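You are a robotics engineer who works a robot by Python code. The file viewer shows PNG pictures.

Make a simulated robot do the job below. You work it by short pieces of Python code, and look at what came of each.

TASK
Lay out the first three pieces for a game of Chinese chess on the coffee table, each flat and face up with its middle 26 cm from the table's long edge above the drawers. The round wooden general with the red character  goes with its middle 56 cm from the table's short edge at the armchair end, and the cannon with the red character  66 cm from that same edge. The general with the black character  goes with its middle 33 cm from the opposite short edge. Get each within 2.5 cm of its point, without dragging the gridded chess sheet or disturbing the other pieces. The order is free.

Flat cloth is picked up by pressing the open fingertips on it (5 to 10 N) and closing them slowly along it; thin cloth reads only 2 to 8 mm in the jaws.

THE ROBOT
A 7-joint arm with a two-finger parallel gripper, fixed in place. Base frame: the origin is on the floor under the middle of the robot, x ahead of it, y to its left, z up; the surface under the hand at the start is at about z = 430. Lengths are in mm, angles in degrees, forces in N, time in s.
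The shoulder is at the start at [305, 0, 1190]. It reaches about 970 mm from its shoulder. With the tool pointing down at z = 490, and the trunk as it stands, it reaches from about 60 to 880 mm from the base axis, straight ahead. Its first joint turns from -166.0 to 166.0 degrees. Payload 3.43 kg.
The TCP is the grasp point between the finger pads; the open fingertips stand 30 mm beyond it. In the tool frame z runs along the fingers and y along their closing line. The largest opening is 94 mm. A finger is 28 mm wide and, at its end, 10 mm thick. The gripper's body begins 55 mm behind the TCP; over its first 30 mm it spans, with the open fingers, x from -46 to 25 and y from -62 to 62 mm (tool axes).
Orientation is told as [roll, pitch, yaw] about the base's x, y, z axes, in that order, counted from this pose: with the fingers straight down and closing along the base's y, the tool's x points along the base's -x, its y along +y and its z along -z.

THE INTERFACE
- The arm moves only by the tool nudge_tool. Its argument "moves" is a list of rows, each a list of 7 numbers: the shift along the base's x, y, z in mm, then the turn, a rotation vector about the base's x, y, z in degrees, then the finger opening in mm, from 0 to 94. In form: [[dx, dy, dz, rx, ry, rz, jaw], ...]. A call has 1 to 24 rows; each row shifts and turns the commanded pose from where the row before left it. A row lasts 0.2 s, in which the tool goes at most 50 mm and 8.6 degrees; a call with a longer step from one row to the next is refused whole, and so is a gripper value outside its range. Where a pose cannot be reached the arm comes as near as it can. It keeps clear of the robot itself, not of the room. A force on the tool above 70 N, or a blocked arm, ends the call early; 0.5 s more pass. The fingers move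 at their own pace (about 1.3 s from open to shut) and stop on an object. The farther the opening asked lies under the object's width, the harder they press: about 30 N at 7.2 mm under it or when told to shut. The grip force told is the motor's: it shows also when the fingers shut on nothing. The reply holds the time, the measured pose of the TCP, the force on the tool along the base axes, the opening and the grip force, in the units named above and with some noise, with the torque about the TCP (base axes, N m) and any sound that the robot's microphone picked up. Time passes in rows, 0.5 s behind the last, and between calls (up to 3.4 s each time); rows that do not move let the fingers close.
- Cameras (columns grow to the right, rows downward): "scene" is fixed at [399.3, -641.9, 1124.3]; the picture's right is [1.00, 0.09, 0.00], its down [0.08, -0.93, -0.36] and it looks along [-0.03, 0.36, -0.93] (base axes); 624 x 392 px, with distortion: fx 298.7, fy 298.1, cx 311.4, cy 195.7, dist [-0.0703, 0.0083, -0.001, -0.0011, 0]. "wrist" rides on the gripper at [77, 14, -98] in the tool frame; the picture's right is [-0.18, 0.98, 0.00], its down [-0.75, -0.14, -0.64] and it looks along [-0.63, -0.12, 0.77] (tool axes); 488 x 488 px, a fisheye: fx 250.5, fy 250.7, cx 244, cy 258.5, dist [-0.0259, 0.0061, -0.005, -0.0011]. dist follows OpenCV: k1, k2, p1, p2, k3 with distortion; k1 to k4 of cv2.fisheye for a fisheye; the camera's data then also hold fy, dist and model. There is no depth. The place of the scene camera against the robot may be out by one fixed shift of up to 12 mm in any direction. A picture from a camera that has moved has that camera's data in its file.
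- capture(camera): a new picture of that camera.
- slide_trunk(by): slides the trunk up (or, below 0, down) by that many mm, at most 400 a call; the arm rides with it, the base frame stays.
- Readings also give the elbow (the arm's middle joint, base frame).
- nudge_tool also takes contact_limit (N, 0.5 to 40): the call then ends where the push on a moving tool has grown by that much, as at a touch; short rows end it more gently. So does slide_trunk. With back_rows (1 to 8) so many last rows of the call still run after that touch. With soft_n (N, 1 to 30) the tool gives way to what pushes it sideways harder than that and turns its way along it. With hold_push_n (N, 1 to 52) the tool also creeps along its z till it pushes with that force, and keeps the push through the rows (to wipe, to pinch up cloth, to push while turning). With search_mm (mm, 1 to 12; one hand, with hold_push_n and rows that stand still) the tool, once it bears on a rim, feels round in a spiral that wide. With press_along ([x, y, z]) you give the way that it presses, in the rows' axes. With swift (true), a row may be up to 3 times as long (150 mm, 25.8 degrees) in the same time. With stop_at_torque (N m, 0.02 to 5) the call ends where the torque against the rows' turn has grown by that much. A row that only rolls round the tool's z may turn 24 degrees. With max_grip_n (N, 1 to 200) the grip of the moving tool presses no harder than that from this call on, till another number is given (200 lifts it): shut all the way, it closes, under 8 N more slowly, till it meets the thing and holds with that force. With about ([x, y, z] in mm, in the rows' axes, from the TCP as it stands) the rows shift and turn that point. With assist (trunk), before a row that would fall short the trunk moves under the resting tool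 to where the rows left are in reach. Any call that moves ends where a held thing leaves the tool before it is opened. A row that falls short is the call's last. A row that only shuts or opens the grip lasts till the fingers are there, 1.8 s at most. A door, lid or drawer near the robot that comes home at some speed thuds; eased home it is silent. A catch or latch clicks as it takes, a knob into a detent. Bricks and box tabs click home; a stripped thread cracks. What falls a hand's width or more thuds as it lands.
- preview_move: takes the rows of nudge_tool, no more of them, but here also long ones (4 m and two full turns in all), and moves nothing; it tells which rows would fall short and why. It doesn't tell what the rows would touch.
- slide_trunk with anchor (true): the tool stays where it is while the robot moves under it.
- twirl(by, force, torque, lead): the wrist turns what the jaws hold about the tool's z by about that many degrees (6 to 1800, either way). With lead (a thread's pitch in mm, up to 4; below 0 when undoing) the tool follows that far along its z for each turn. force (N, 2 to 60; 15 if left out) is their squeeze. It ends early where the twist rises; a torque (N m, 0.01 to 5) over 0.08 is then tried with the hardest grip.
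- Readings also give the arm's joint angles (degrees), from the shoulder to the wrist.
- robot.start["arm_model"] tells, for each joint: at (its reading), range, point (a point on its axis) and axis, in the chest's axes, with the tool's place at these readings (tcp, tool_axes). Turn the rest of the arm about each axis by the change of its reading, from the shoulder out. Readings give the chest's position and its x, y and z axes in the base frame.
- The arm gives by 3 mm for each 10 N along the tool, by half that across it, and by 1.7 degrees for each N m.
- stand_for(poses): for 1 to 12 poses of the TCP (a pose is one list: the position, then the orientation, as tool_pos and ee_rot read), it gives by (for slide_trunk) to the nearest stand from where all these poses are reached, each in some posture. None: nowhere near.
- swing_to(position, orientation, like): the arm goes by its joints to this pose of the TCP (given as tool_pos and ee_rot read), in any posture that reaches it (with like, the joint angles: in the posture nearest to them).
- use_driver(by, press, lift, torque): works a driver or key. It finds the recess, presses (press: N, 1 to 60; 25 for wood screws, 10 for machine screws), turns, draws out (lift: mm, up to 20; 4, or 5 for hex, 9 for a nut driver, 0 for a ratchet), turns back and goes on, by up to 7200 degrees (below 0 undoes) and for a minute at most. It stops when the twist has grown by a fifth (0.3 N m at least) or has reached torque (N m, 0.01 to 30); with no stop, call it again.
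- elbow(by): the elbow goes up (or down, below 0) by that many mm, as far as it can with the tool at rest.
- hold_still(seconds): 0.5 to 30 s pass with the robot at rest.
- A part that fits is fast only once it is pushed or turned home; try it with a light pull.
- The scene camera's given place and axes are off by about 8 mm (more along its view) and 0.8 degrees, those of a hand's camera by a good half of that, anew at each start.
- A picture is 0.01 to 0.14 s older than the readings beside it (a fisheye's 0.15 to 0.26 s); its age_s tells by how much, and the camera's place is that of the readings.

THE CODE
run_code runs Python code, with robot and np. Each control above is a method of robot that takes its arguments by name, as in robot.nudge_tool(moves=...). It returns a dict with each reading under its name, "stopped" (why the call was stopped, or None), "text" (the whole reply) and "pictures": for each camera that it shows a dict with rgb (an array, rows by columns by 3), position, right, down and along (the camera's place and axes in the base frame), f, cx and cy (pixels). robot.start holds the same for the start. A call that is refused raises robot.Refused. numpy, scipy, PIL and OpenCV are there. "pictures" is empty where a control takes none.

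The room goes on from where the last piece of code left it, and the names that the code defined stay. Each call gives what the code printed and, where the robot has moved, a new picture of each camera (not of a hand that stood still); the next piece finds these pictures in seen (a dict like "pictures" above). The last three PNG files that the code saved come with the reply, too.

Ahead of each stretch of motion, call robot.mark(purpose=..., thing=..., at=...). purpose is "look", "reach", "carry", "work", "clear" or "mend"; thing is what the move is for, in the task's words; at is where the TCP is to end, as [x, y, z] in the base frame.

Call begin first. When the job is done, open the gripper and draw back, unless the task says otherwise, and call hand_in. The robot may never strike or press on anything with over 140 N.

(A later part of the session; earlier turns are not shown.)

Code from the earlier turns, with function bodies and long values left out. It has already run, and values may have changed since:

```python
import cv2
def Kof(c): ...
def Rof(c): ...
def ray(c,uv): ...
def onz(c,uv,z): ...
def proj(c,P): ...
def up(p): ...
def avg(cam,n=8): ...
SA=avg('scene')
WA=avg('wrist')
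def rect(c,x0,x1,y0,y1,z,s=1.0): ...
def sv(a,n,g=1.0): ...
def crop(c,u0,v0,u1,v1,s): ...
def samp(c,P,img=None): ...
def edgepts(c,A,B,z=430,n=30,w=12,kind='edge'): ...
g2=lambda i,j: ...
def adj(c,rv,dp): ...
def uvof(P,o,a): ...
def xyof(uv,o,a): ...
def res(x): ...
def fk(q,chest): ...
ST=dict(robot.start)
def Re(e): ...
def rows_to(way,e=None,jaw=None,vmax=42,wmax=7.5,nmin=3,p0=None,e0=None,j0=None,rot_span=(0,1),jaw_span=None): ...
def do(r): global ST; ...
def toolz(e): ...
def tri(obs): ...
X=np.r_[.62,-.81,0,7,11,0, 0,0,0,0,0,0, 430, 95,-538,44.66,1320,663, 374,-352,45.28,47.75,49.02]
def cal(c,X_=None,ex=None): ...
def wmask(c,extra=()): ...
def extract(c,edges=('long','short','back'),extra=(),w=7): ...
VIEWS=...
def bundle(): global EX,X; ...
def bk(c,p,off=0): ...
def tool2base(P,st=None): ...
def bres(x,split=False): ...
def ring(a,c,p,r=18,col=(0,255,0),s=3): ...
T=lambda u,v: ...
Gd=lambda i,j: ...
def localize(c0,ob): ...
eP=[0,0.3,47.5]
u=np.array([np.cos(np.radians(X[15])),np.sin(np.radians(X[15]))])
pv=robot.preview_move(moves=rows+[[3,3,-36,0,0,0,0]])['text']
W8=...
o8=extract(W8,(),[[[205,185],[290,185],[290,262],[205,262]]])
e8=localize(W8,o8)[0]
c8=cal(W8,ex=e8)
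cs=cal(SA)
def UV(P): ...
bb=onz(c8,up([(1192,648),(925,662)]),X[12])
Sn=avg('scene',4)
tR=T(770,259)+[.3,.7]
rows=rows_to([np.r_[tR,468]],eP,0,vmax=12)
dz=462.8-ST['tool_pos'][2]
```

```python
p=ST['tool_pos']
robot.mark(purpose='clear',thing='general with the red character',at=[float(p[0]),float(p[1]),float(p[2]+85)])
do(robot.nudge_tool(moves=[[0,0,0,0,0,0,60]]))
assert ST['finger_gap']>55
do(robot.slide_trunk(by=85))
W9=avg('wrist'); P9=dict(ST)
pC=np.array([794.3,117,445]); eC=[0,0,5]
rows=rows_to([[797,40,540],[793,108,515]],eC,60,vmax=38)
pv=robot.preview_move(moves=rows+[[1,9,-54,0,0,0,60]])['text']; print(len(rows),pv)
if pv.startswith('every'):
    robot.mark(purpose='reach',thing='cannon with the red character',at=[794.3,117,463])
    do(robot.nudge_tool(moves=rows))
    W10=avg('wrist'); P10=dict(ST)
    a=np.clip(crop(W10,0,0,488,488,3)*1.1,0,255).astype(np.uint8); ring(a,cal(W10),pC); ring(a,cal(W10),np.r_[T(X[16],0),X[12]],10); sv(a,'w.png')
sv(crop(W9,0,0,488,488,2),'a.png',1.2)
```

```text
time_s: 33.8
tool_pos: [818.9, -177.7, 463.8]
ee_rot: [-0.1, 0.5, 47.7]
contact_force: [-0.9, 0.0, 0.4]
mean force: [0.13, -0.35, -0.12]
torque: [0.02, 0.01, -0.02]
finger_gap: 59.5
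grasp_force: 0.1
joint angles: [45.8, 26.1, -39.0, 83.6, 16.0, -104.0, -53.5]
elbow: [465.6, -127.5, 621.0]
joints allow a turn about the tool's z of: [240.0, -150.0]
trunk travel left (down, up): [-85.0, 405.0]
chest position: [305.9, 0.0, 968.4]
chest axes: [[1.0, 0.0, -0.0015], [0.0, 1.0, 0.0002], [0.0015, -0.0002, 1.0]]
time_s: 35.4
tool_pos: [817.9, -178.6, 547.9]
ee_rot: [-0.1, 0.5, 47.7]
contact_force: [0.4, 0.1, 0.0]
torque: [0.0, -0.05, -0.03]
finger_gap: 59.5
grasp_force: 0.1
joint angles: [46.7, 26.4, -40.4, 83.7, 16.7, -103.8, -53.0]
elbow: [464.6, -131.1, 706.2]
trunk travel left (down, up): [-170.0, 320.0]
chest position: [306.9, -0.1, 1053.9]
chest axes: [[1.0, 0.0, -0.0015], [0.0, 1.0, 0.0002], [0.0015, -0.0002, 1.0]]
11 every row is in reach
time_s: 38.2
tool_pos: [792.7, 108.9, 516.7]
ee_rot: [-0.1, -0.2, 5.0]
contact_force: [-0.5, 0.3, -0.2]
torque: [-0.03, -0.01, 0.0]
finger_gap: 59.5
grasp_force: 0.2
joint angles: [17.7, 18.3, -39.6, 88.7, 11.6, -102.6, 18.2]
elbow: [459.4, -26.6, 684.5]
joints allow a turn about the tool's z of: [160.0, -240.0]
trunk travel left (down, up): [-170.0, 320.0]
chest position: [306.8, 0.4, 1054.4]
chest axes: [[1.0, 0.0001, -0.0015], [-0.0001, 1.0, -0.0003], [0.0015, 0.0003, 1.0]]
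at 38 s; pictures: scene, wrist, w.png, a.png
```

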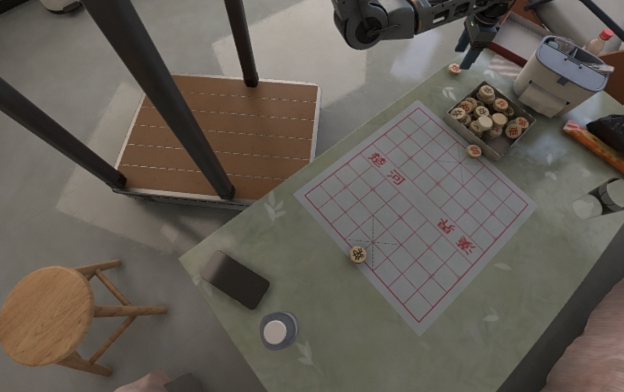

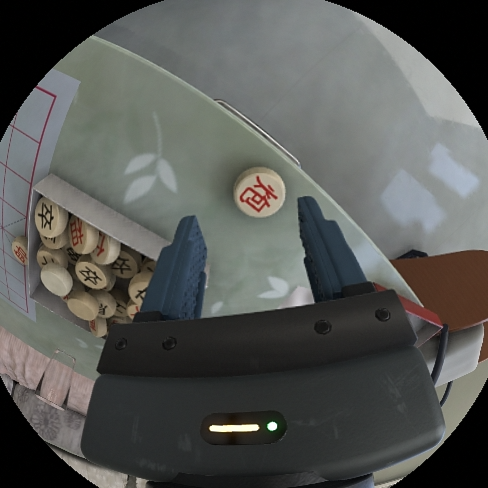

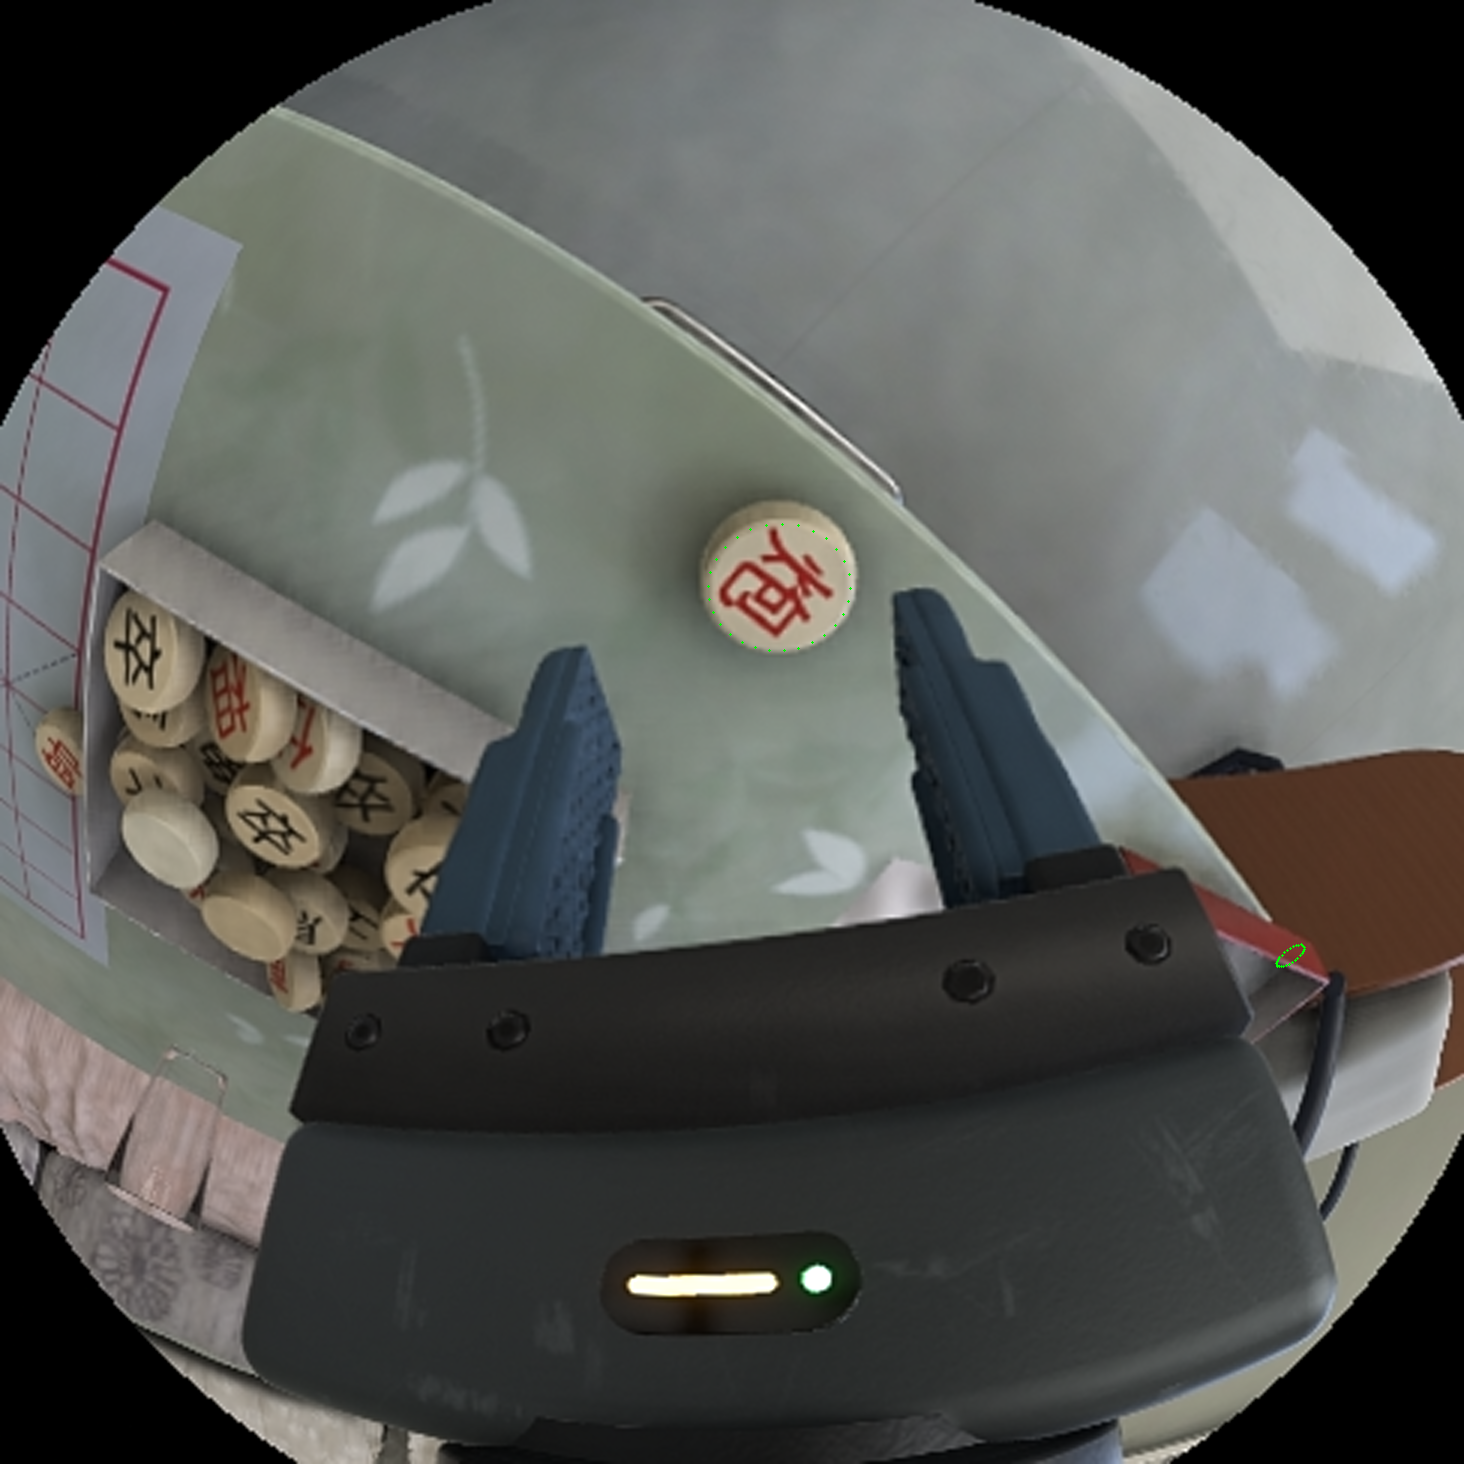

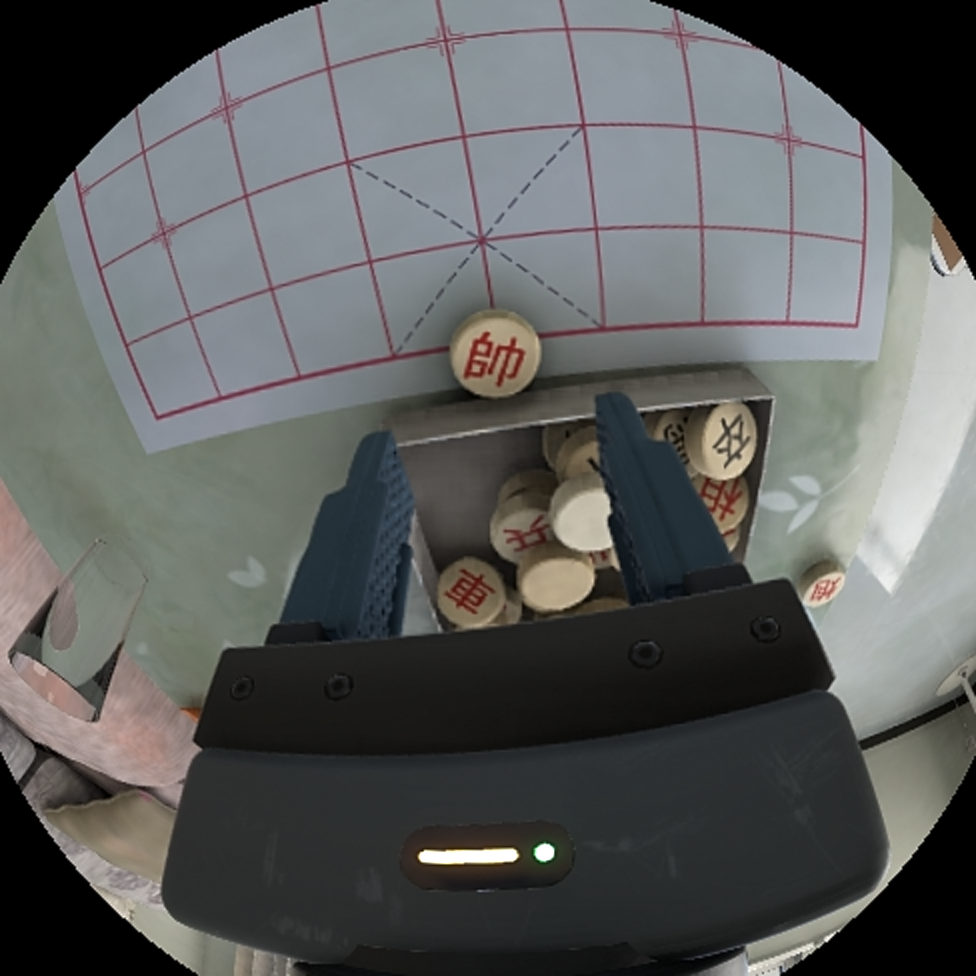

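```python
c10=cal(W10); pC=onz(c10,up((778,584)),X[12]+15.3)[0]; print(pC)
rows=rows_to([[pC[0],pC[1]-1,485],[pC[0],pC[1],463]],eC,60,vmax=18)+[[0,0,0,0,0,0,0],[0,0,0,0,0,0,0]]
do(robot.nudge_tool(moves=rows))
W11=avg('wrist'); P11=dict(ST)
a=np.clip(crop(W11,0,0,488,488,3)*1.2,0,255).astype(np.uint8); ring(a,cal(W11),np.r_[ST['tool_pos'][:2],pC[2]]); sv(a[400:1000,400:1100],'w.png')
VIEWS.append((W9,extract(W9,(),[[[218,148],[277,148],[277,205],[218,205]]])))
VIEWS.append((W10,extract(W10,('long',),[[[5,230],[35,230],[35,270],[5,270]],[[205,90],[310,90],[310,175],[205,175]],[[400,285],[488,285],[488,400],[400,400]]])))
bundle()
def rectUV(c,u0,u1,v0,v1,z,s=1.):
    U,V=np.meshgrid(np.arange(u0,u1,1/s),np.arange(v0,v1,1/s))
    uv=proj(c,np.c_[xyof(np.c_[U.ravel(),V.ravel()],X[13:15],X[15]),np.full(U.size,z)]).astype(np.float32)
    return cv2.remap(np.float32(c['rgb']),uv[:,0].reshape(U.shape),uv[:,1].reshape(U.shape),cv2.INTER_CUBIC)
sv(np.vstack([rectUV(cal(c_),0,1400,-80,60,z) for z in (X[12],330,280) for c_ in (WA,W10)]),'a.png',1.2)
```

```text
[792.71 116.8  445.06]
time_s: 41.1
tool_pos: [793.9, 116.3, 462.2]
ee_rot: [-0.2, 0.3, 5.0]
contact_force: [0.2, 0.9, 0.7]
mean force: [-0.17, -0.16, 0.21]
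torque: [-0.01, 0.01, 0.0]
finger_gap: 39.5
grasp_force: 13.3
joint angles: [15.7, 18.2, -39.7, 80.1, 11.4, -94.4, 18.4]
elbow: [459.1, -18.7, 683.2]
joints allow a turn about the tool's z of: [160.0, -230.0]
trunk travel left (down, up): [-170.0, 320.0]
chest position: [306.8, 0.4, 1054.4]
chest axes: [[1.0, 0.0, -0.0015], [0.0, 1.0, -0.0003], [0.0015, 0.0003, 1.0]]
X [   0.64   -0.67    0.39    6.71    9.78    7.15    0.08    0.35    0.32
   -4.06    0.16   -3.77  429.93   88.74 -539.72   45.02 1330.83  669.85
  369.8  -350.42   45.66   48.16   49.46] 
sd [0.09 0.09 0.07 1.27 1.28 1.18 0.06 0.07 0.07 0.38 0.62 0.76 0.81 0.68
 0.83 0.07 3.22 0.85 0.47 0.56 0.07 0.06 0.06] 
 [[-0.09  0.03  0.15 -0.08 -0.43  0.28]
 [-0.   -0.09  0.03  0.75 -0.32 -0.84]
 [-0.07 -0.03  0.02 -0.13  0.55  0.5 ]
 [-0.03 -0.   -0.    0.03 -0.36 -0.36]
 [ 0.03  0.   -0.02 -0.64  1.19 -0.33]
 [ 0.07  0.09  0.09  0.18  0.1   1.14]
 [-0.01  0.   -0.4  -1.17 -1.09 -0.83]
 [-0.08  0.04 -0.05  0.06  0.21  1.57]
 [ 0.06 -0.04  0.01  0.79  0.16 -0.69]] [(242, 0.22), (60, 0.31), (49, 0.14), (29, 0.24), (12, 0.29), (38, 0.32), (47, 0.2), (47, 0.29), (55, 0.28), (27, 0.42)]
at 41 s; pictures: scene, wrist, w.png, a.png
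```

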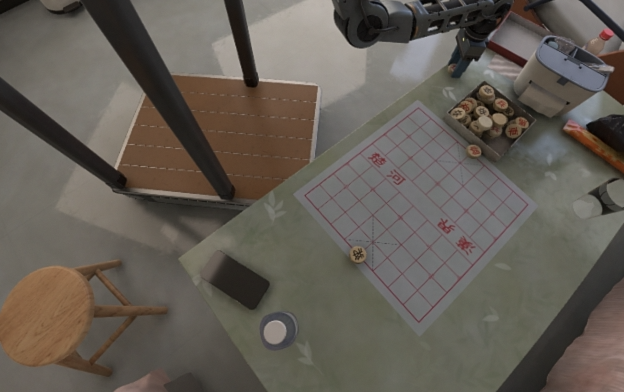

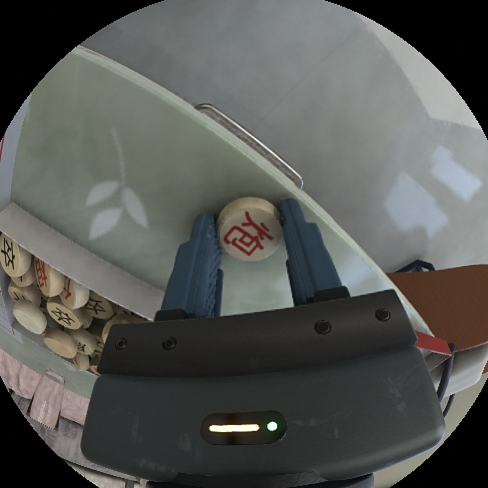

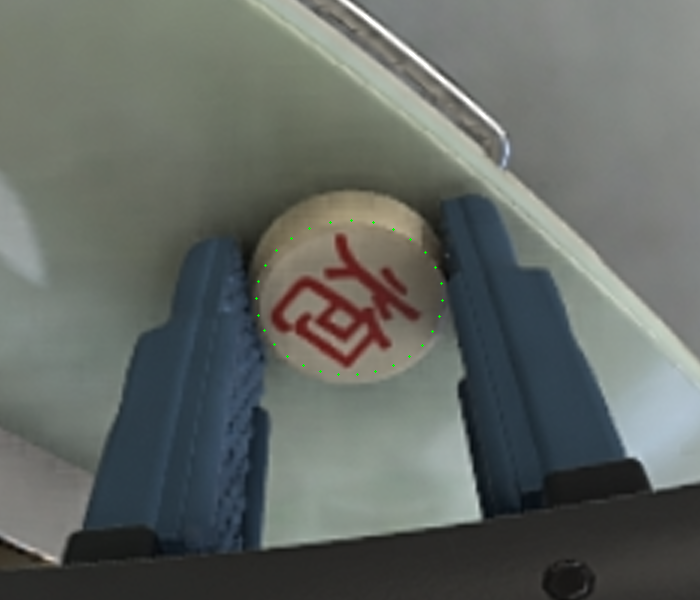

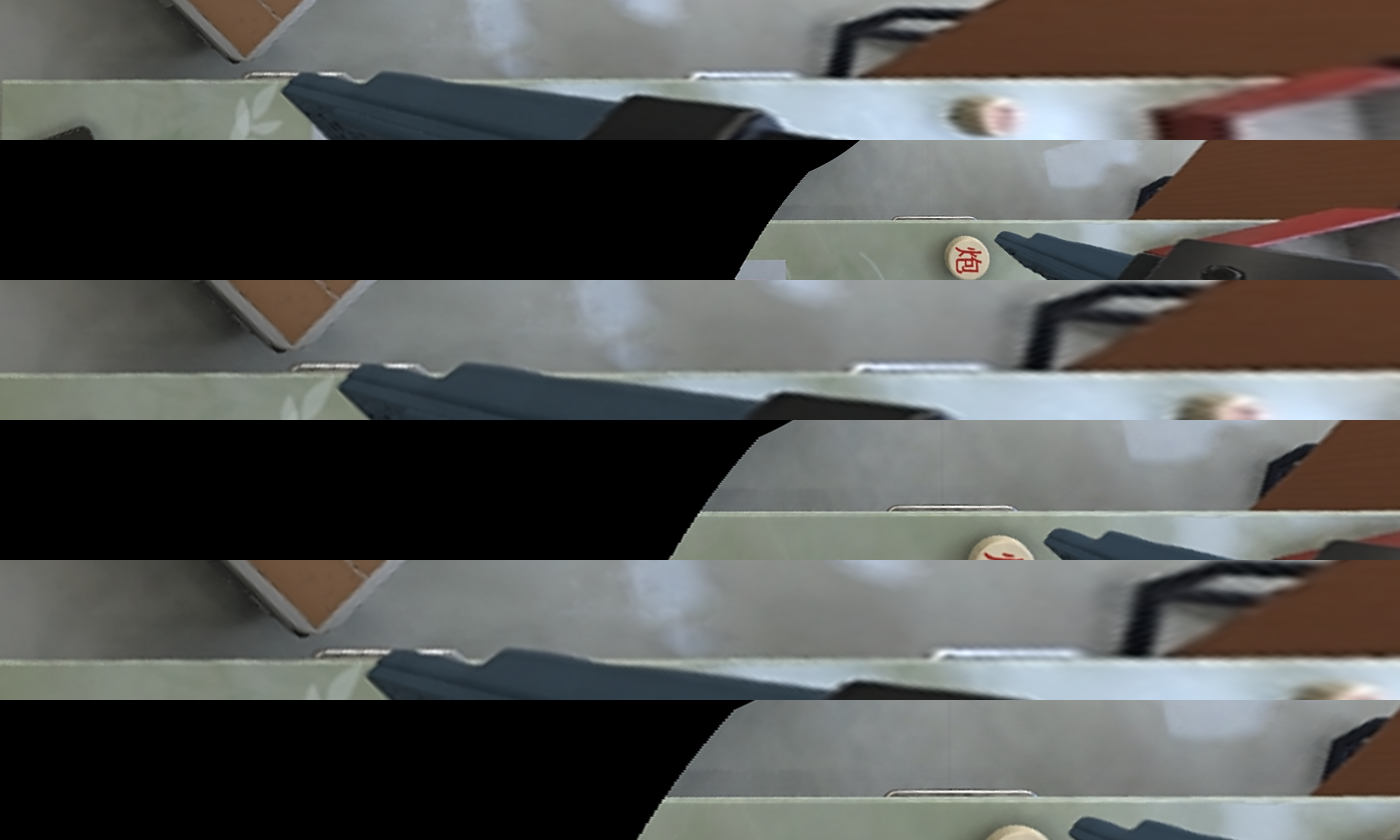

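```python
offC=onz(cal(W11),up((749,702)),X[12]+15.3)[0][:2]-np.array(ST['tool_pos'][:2])
tC=T(X[16]-660,260)-offC+[.5,.5]; print(offC,tC)
rows=rows_to([[792,110,500],[783,55,538],[764,-100,538],[tC[0]+2,tC[1]+18,503],[tC[0],tC[1],468]],[0,.3,5],0,vmax=40)
pv=robot.preview_move(moves=rows+[[0,0,-8,0,0,0,0]])['text']; print(len(rows),pv)
if pv.startswith('every'):
    robot.mark(purpose='carry',thing='cannon with the red character',at=[float(tC[0]),float(tC[1]),462.6])
    do(robot.nudge_tool(moves=rows))
    W12=avg('wrist'); P12=dict(ST)
    a=np.clip(crop(W12,0,0,488,488,3)*1.3,0,255).astype(np.uint8); ring(a,cal(W12),np.r_[T(X[16]-660,260),X[12]+15.3+ST['tool_pos'][2]-462.2]); sv(a,'w.png')
    print(localize(W12,extract(W12,(),[[[205,185],[290,185],[290,268],[205,268]]])))
```

```text
[-0.29  0.  ] [ 747.62 -248.5 ]
17 every row is in reach
time_s: 44.8
tool_pos: [746.7, -248.6, 466.9]
ee_rot: [0.0, 0.0, 5.0]
contact_force: [0.8, -0.2, -0.4]
torque: [0.05, 0.0, -0.02]
finger_gap: 39.5
grasp_force: 13.4
joint angles: [49.0, 17.1, -26.4, 79.9, 7.6, -95.2, -28.0]
elbow: [421.1, -103.5, 683.5]
joints allow a turn about the tool's z of: [210.0, -190.0]
trunk travel left (down, up): [-170.0, 320.0]
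chest position: [306.8, -0.2, 1054.4]
chest axes: [[1.0, -0.0001, -0.0014], [0.0001, 1.0, 0.0003], [0.0014, -0.0003, 1.0]]
(array([ 0.09,  0.12,  0.08, -0.19,  2.3 ,  2.19]), np.float64(0.2530160379083096))
at 45 s; pictures: scene, wrist, w.png
```

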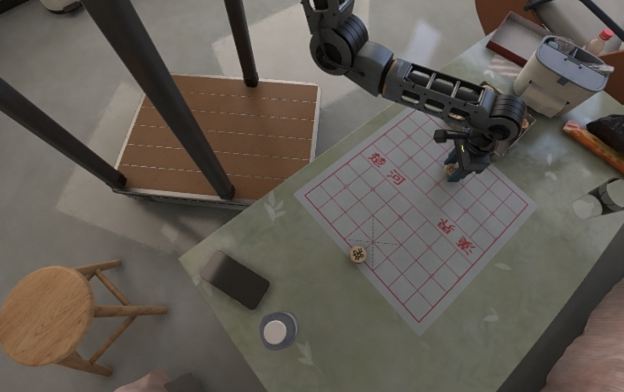

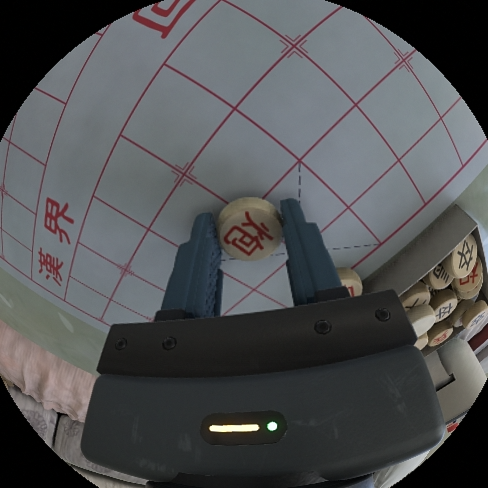

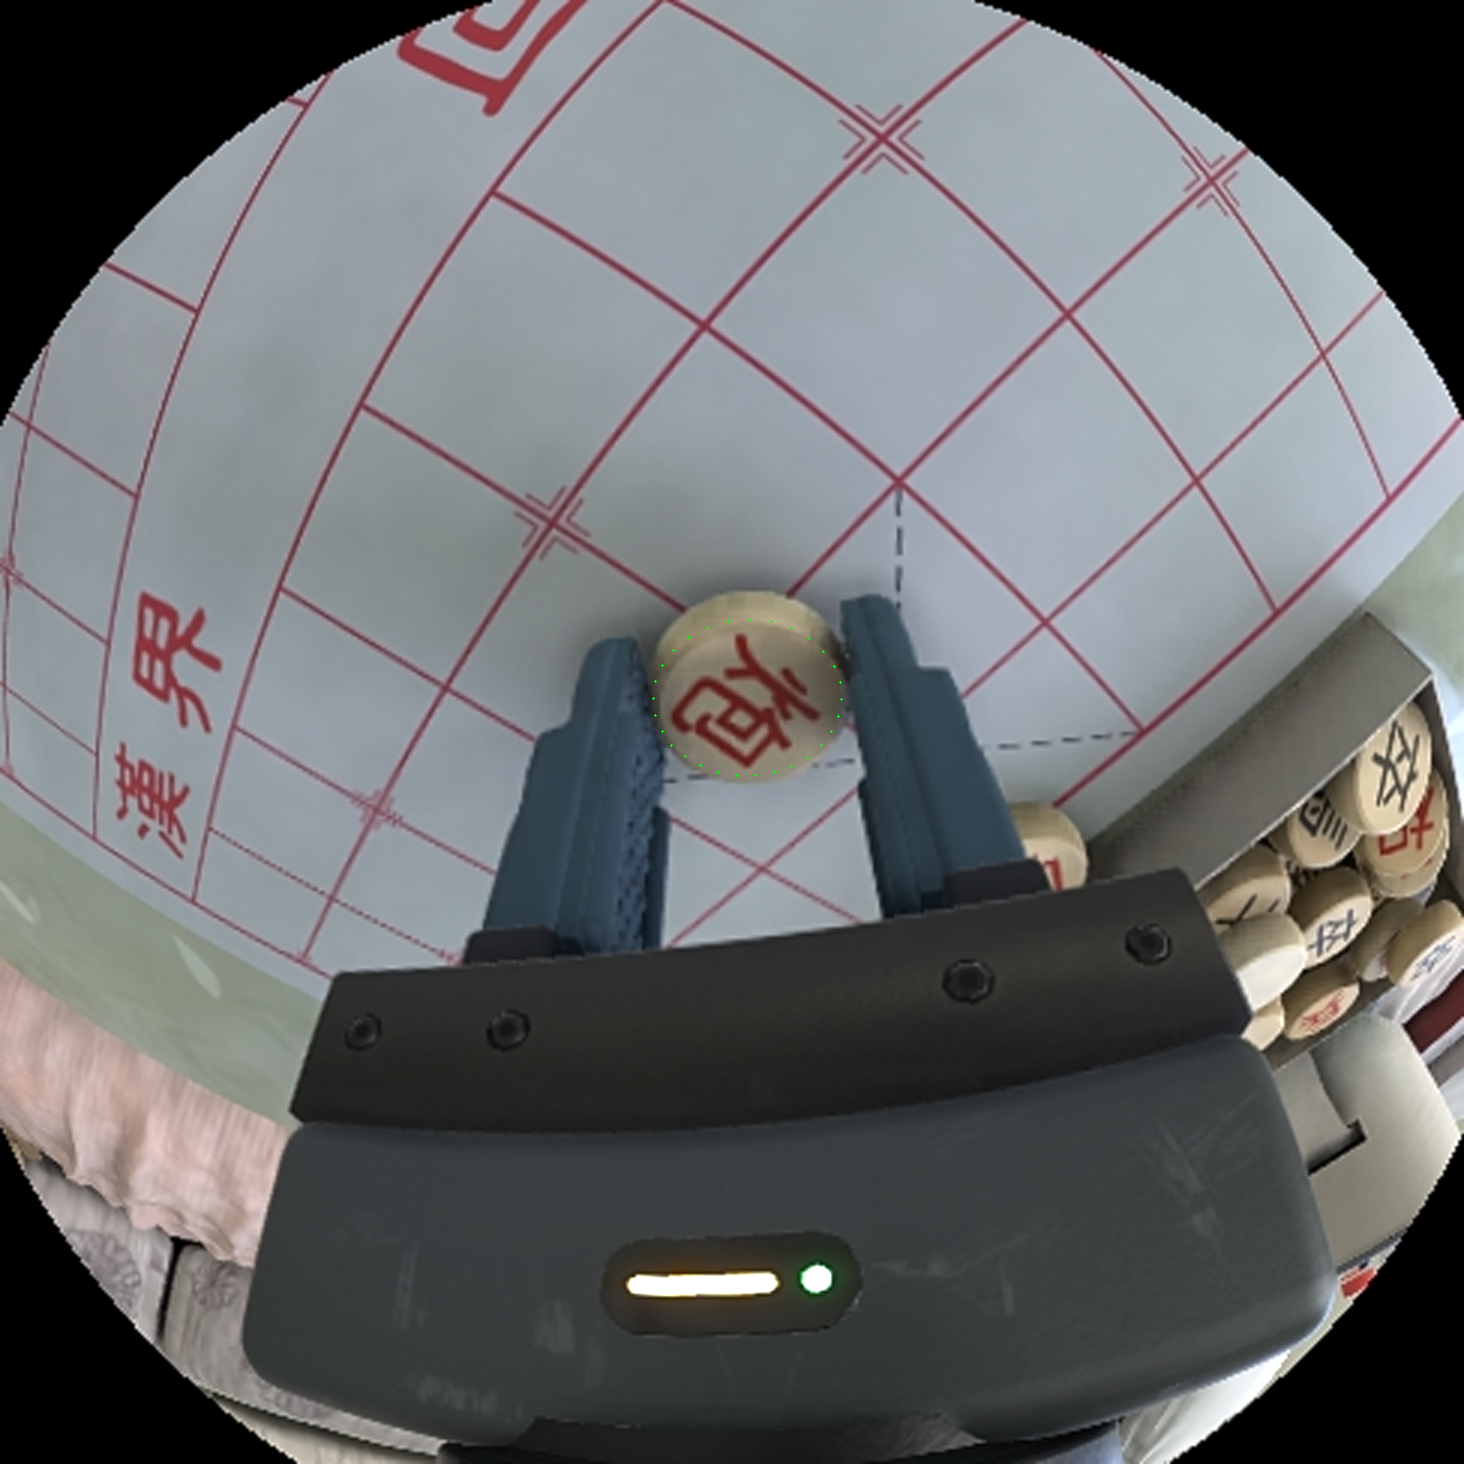

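```python
do(robot.nudge_tool(moves=[[0,0,-2.6,0,0,0,0],[0,0,-1.7,0,0,0,0],[0,0,-1.0,0,0,0,0]],contact_limit=2.5))
p=ST['tool_pos']
assert ST['contact_force'][2]<6
robot.mark(purpose='clear',thing='cannon with the red character',at=[float(p[0]),float(p[1]),float(p[2]+200)])
do(robot.nudge_tool(moves=[[0,0,0,0,0,0,70]]))
assert ST['finger_gap']>60
do(robot.slide_trunk(by=200))
W13=avg('wrist'); SF=avg('scene'); cs=cal(SF)
o=extract(W13,('long','back')); e=localize(W13,o); print(e); c13=cal(W13,ex=e[0])
ims=[]
for cc,(u_,v_) in [(cs,(330,260)),(cs,(X[16]-660,260)),(cs,(X[16]-560,260)),(c13,(X[16]-660,260)),(c13,(X[16]-560,260))]:
    b=np.clip(rectUV(cc,round(u_)-40,round(u_)+40,v_-40,v_+40,X[12]+15.6,4)*1.3,0,255).astype(np.uint8)
    cv2.circle(b,(160,160),100,(0,255,0),1); cv2.drawMarker(b,(160,160),(0,0,255)); ims.append(b)
sv(np.hstack(ims),'a.png')
g=np.median(SA['rgb'][200:380,450:600])/np.median(SF['rgb'][200:380,450:600])
sv(np.vstack([crop(SF,0,0,624,392,2)*1.3,cv2.resize(np.abs(SF['rgb']*g-SA['rgb'])*4,None,fx=2,fy=2)]),'b.png')
```

```text
time_s: 46.1
tool_pos: [746.9, -248.0, 463.9]
ee_rot: [0.0, 0.0, 5.0]
contact_force: [0.2, -0.1, 1.3]
torque: [0.0, -0.02, 0.0]
finger_gap: 39.5
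grasp_force: 12.8
joint angles: [49.0, 17.0, -26.3, 79.2, 7.5, -94.5, -28.0]
elbow: [417.9, -104.9, 680.9]
joints allow a turn about the tool's z of: [210.0, -190.0]
trunk travel left (down, up): [-170.0, 320.0]
chest position: [306.8, -0.2, 1054.4]
chest axes: [[1.0, 0.0, -0.0014], [0.0, 1.0, 0.0002], [0.0014, -0.0002, 1.0]]
time_s: 46.8
tool_pos: [746.4, -248.3, 464.3]
ee_rot: [0.0, 0.1, 5.0]
contact_force: [0.6, -0.6, 0.2]
mean force: [-0.04, 0.08, -0.16]
torque: [0.03, -0.05, -0.03]
finger_gap: 70.3
grasp_force: 0.0
joint angles: [49.0, 17.0, -26.3, 79.3, 7.5, -94.6, -28.1]
elbow: [417.9, -104.9, 680.9]
joints allow a turn about the tool's z of: [210.0, -190.0]
trunk travel left (down, up): [-170.0, 320.0]
chest position: [306.8, -0.2, 1054.4]
chest axes: [[1.0, 0.0, -0.0014], [0.0, 1.0, 0.0002], [0.0014, -0.0002, 1.0]]
time_s: 49.8
tool_pos: [746.9, -248.3, 662.2]
ee_rot: [0.0, 0.1, 5.0]
contact_force: [-0.1, -0.4, -1.1]
torque: [-0.01, 0.0, 0.01]
finger_gap: 70.3
grasp_force: 0.1
joint angles: [50.2, 17.2, -28.0, 79.2, 8.0, -94.4, -27.6]
elbow: [414.8, -106.2, 878.1]
trunk travel left (down, up): [-370.0, 120.0]
chest position: [307.2, -0.7, 1253.8]
chest axes: [[1.0, 0.0, -0.0014], [0.0, 1.0, 0.0002], [0.0014, -0.0002, 1.0]]
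(array([ 0.01,  0.11,  0.02, -0.44,  1.13,  1.82]), np.float64(0.24294334758991637))
at 50 s; pictures: scene, wrist, a.png, b.png
```

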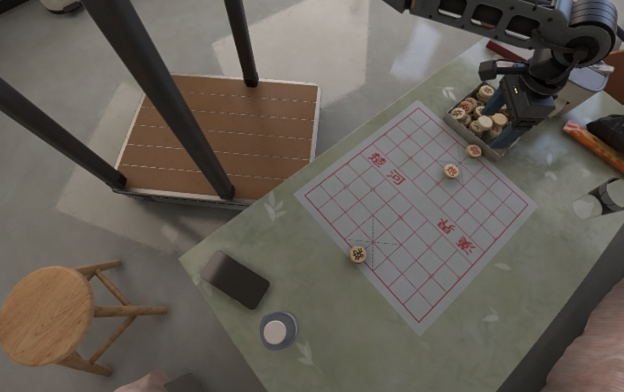

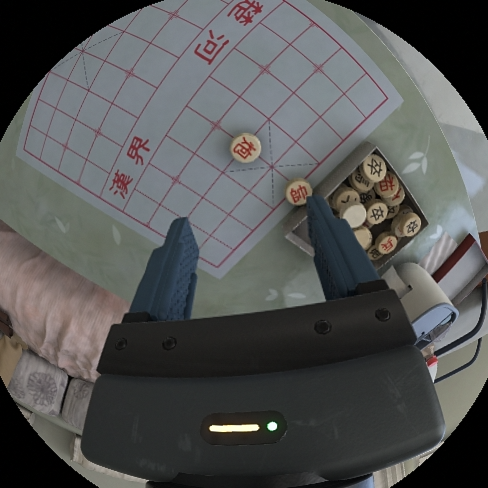

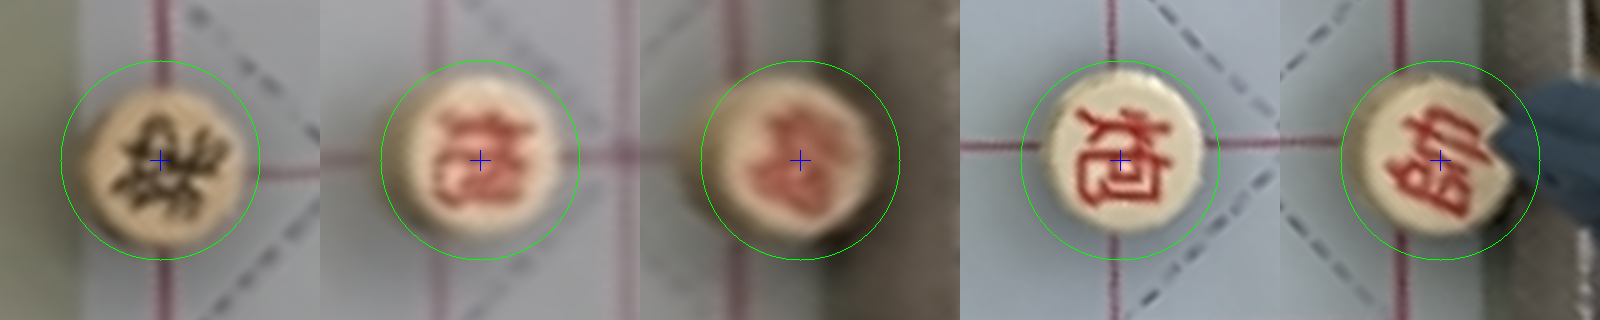

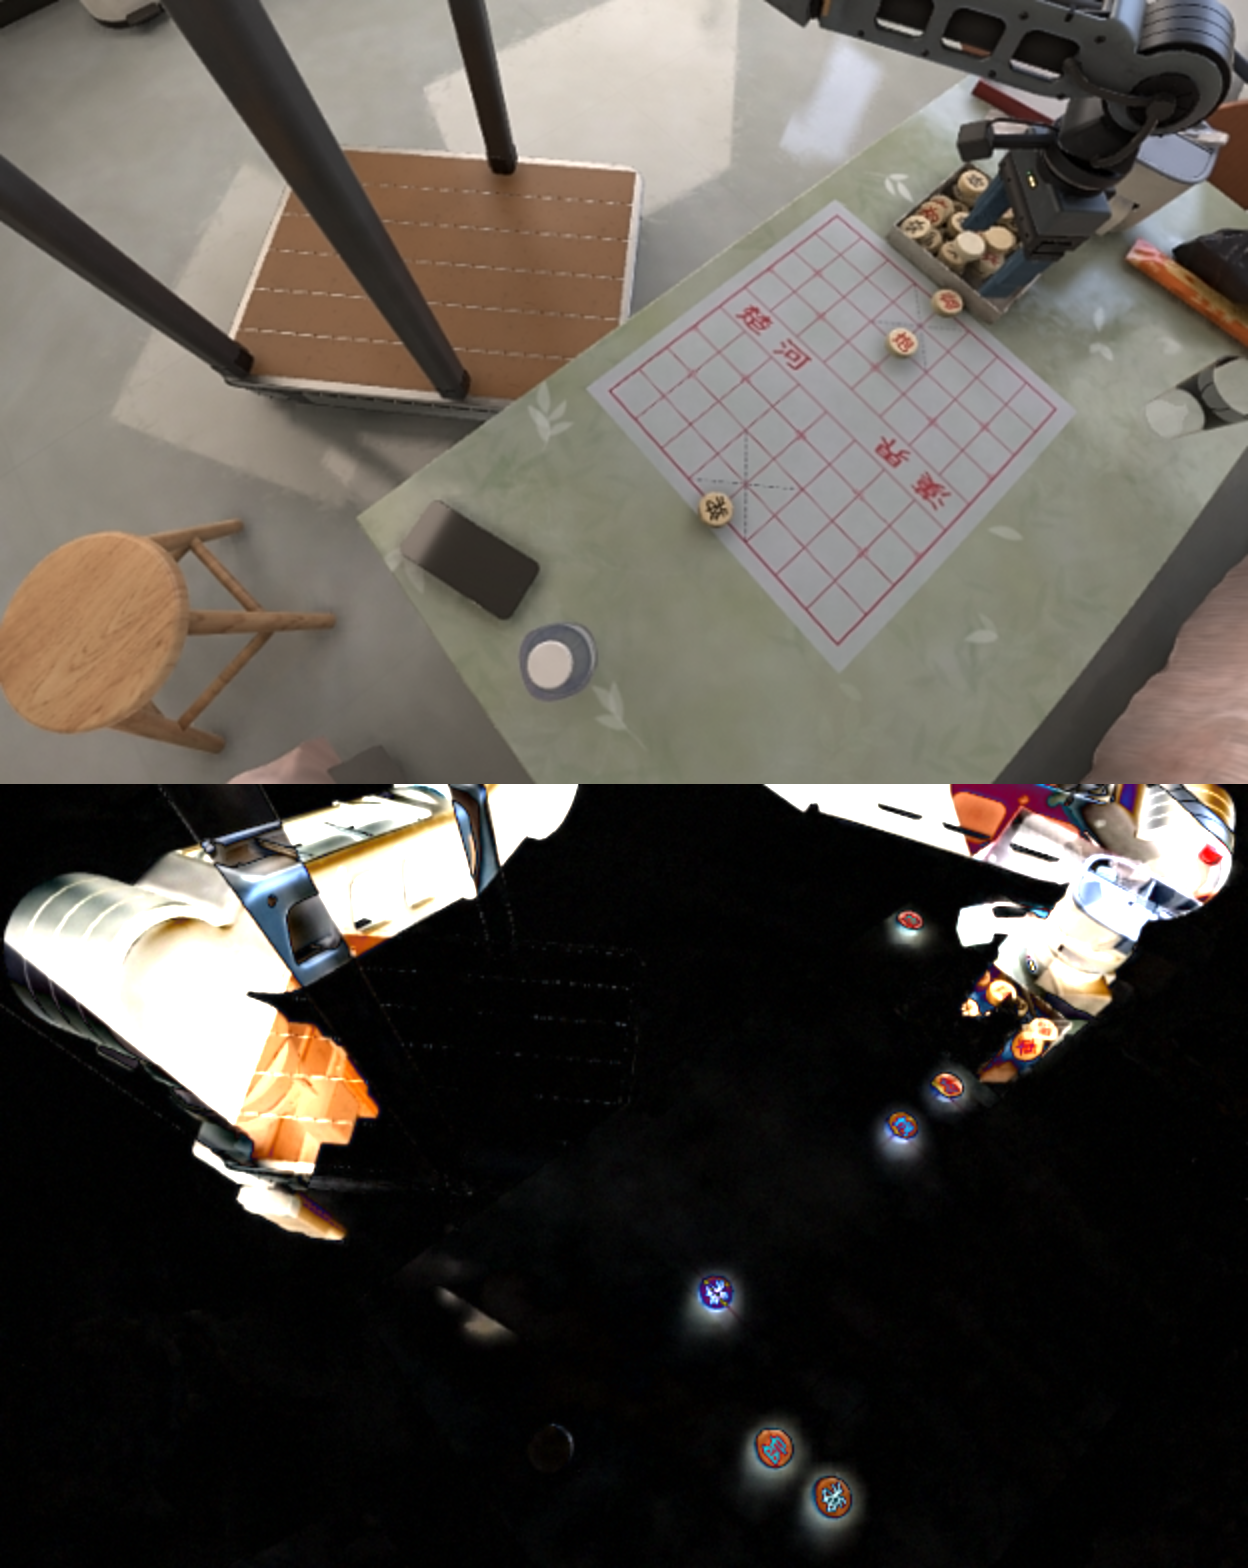

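Request:
hand_in()

```text
Handed in.
```

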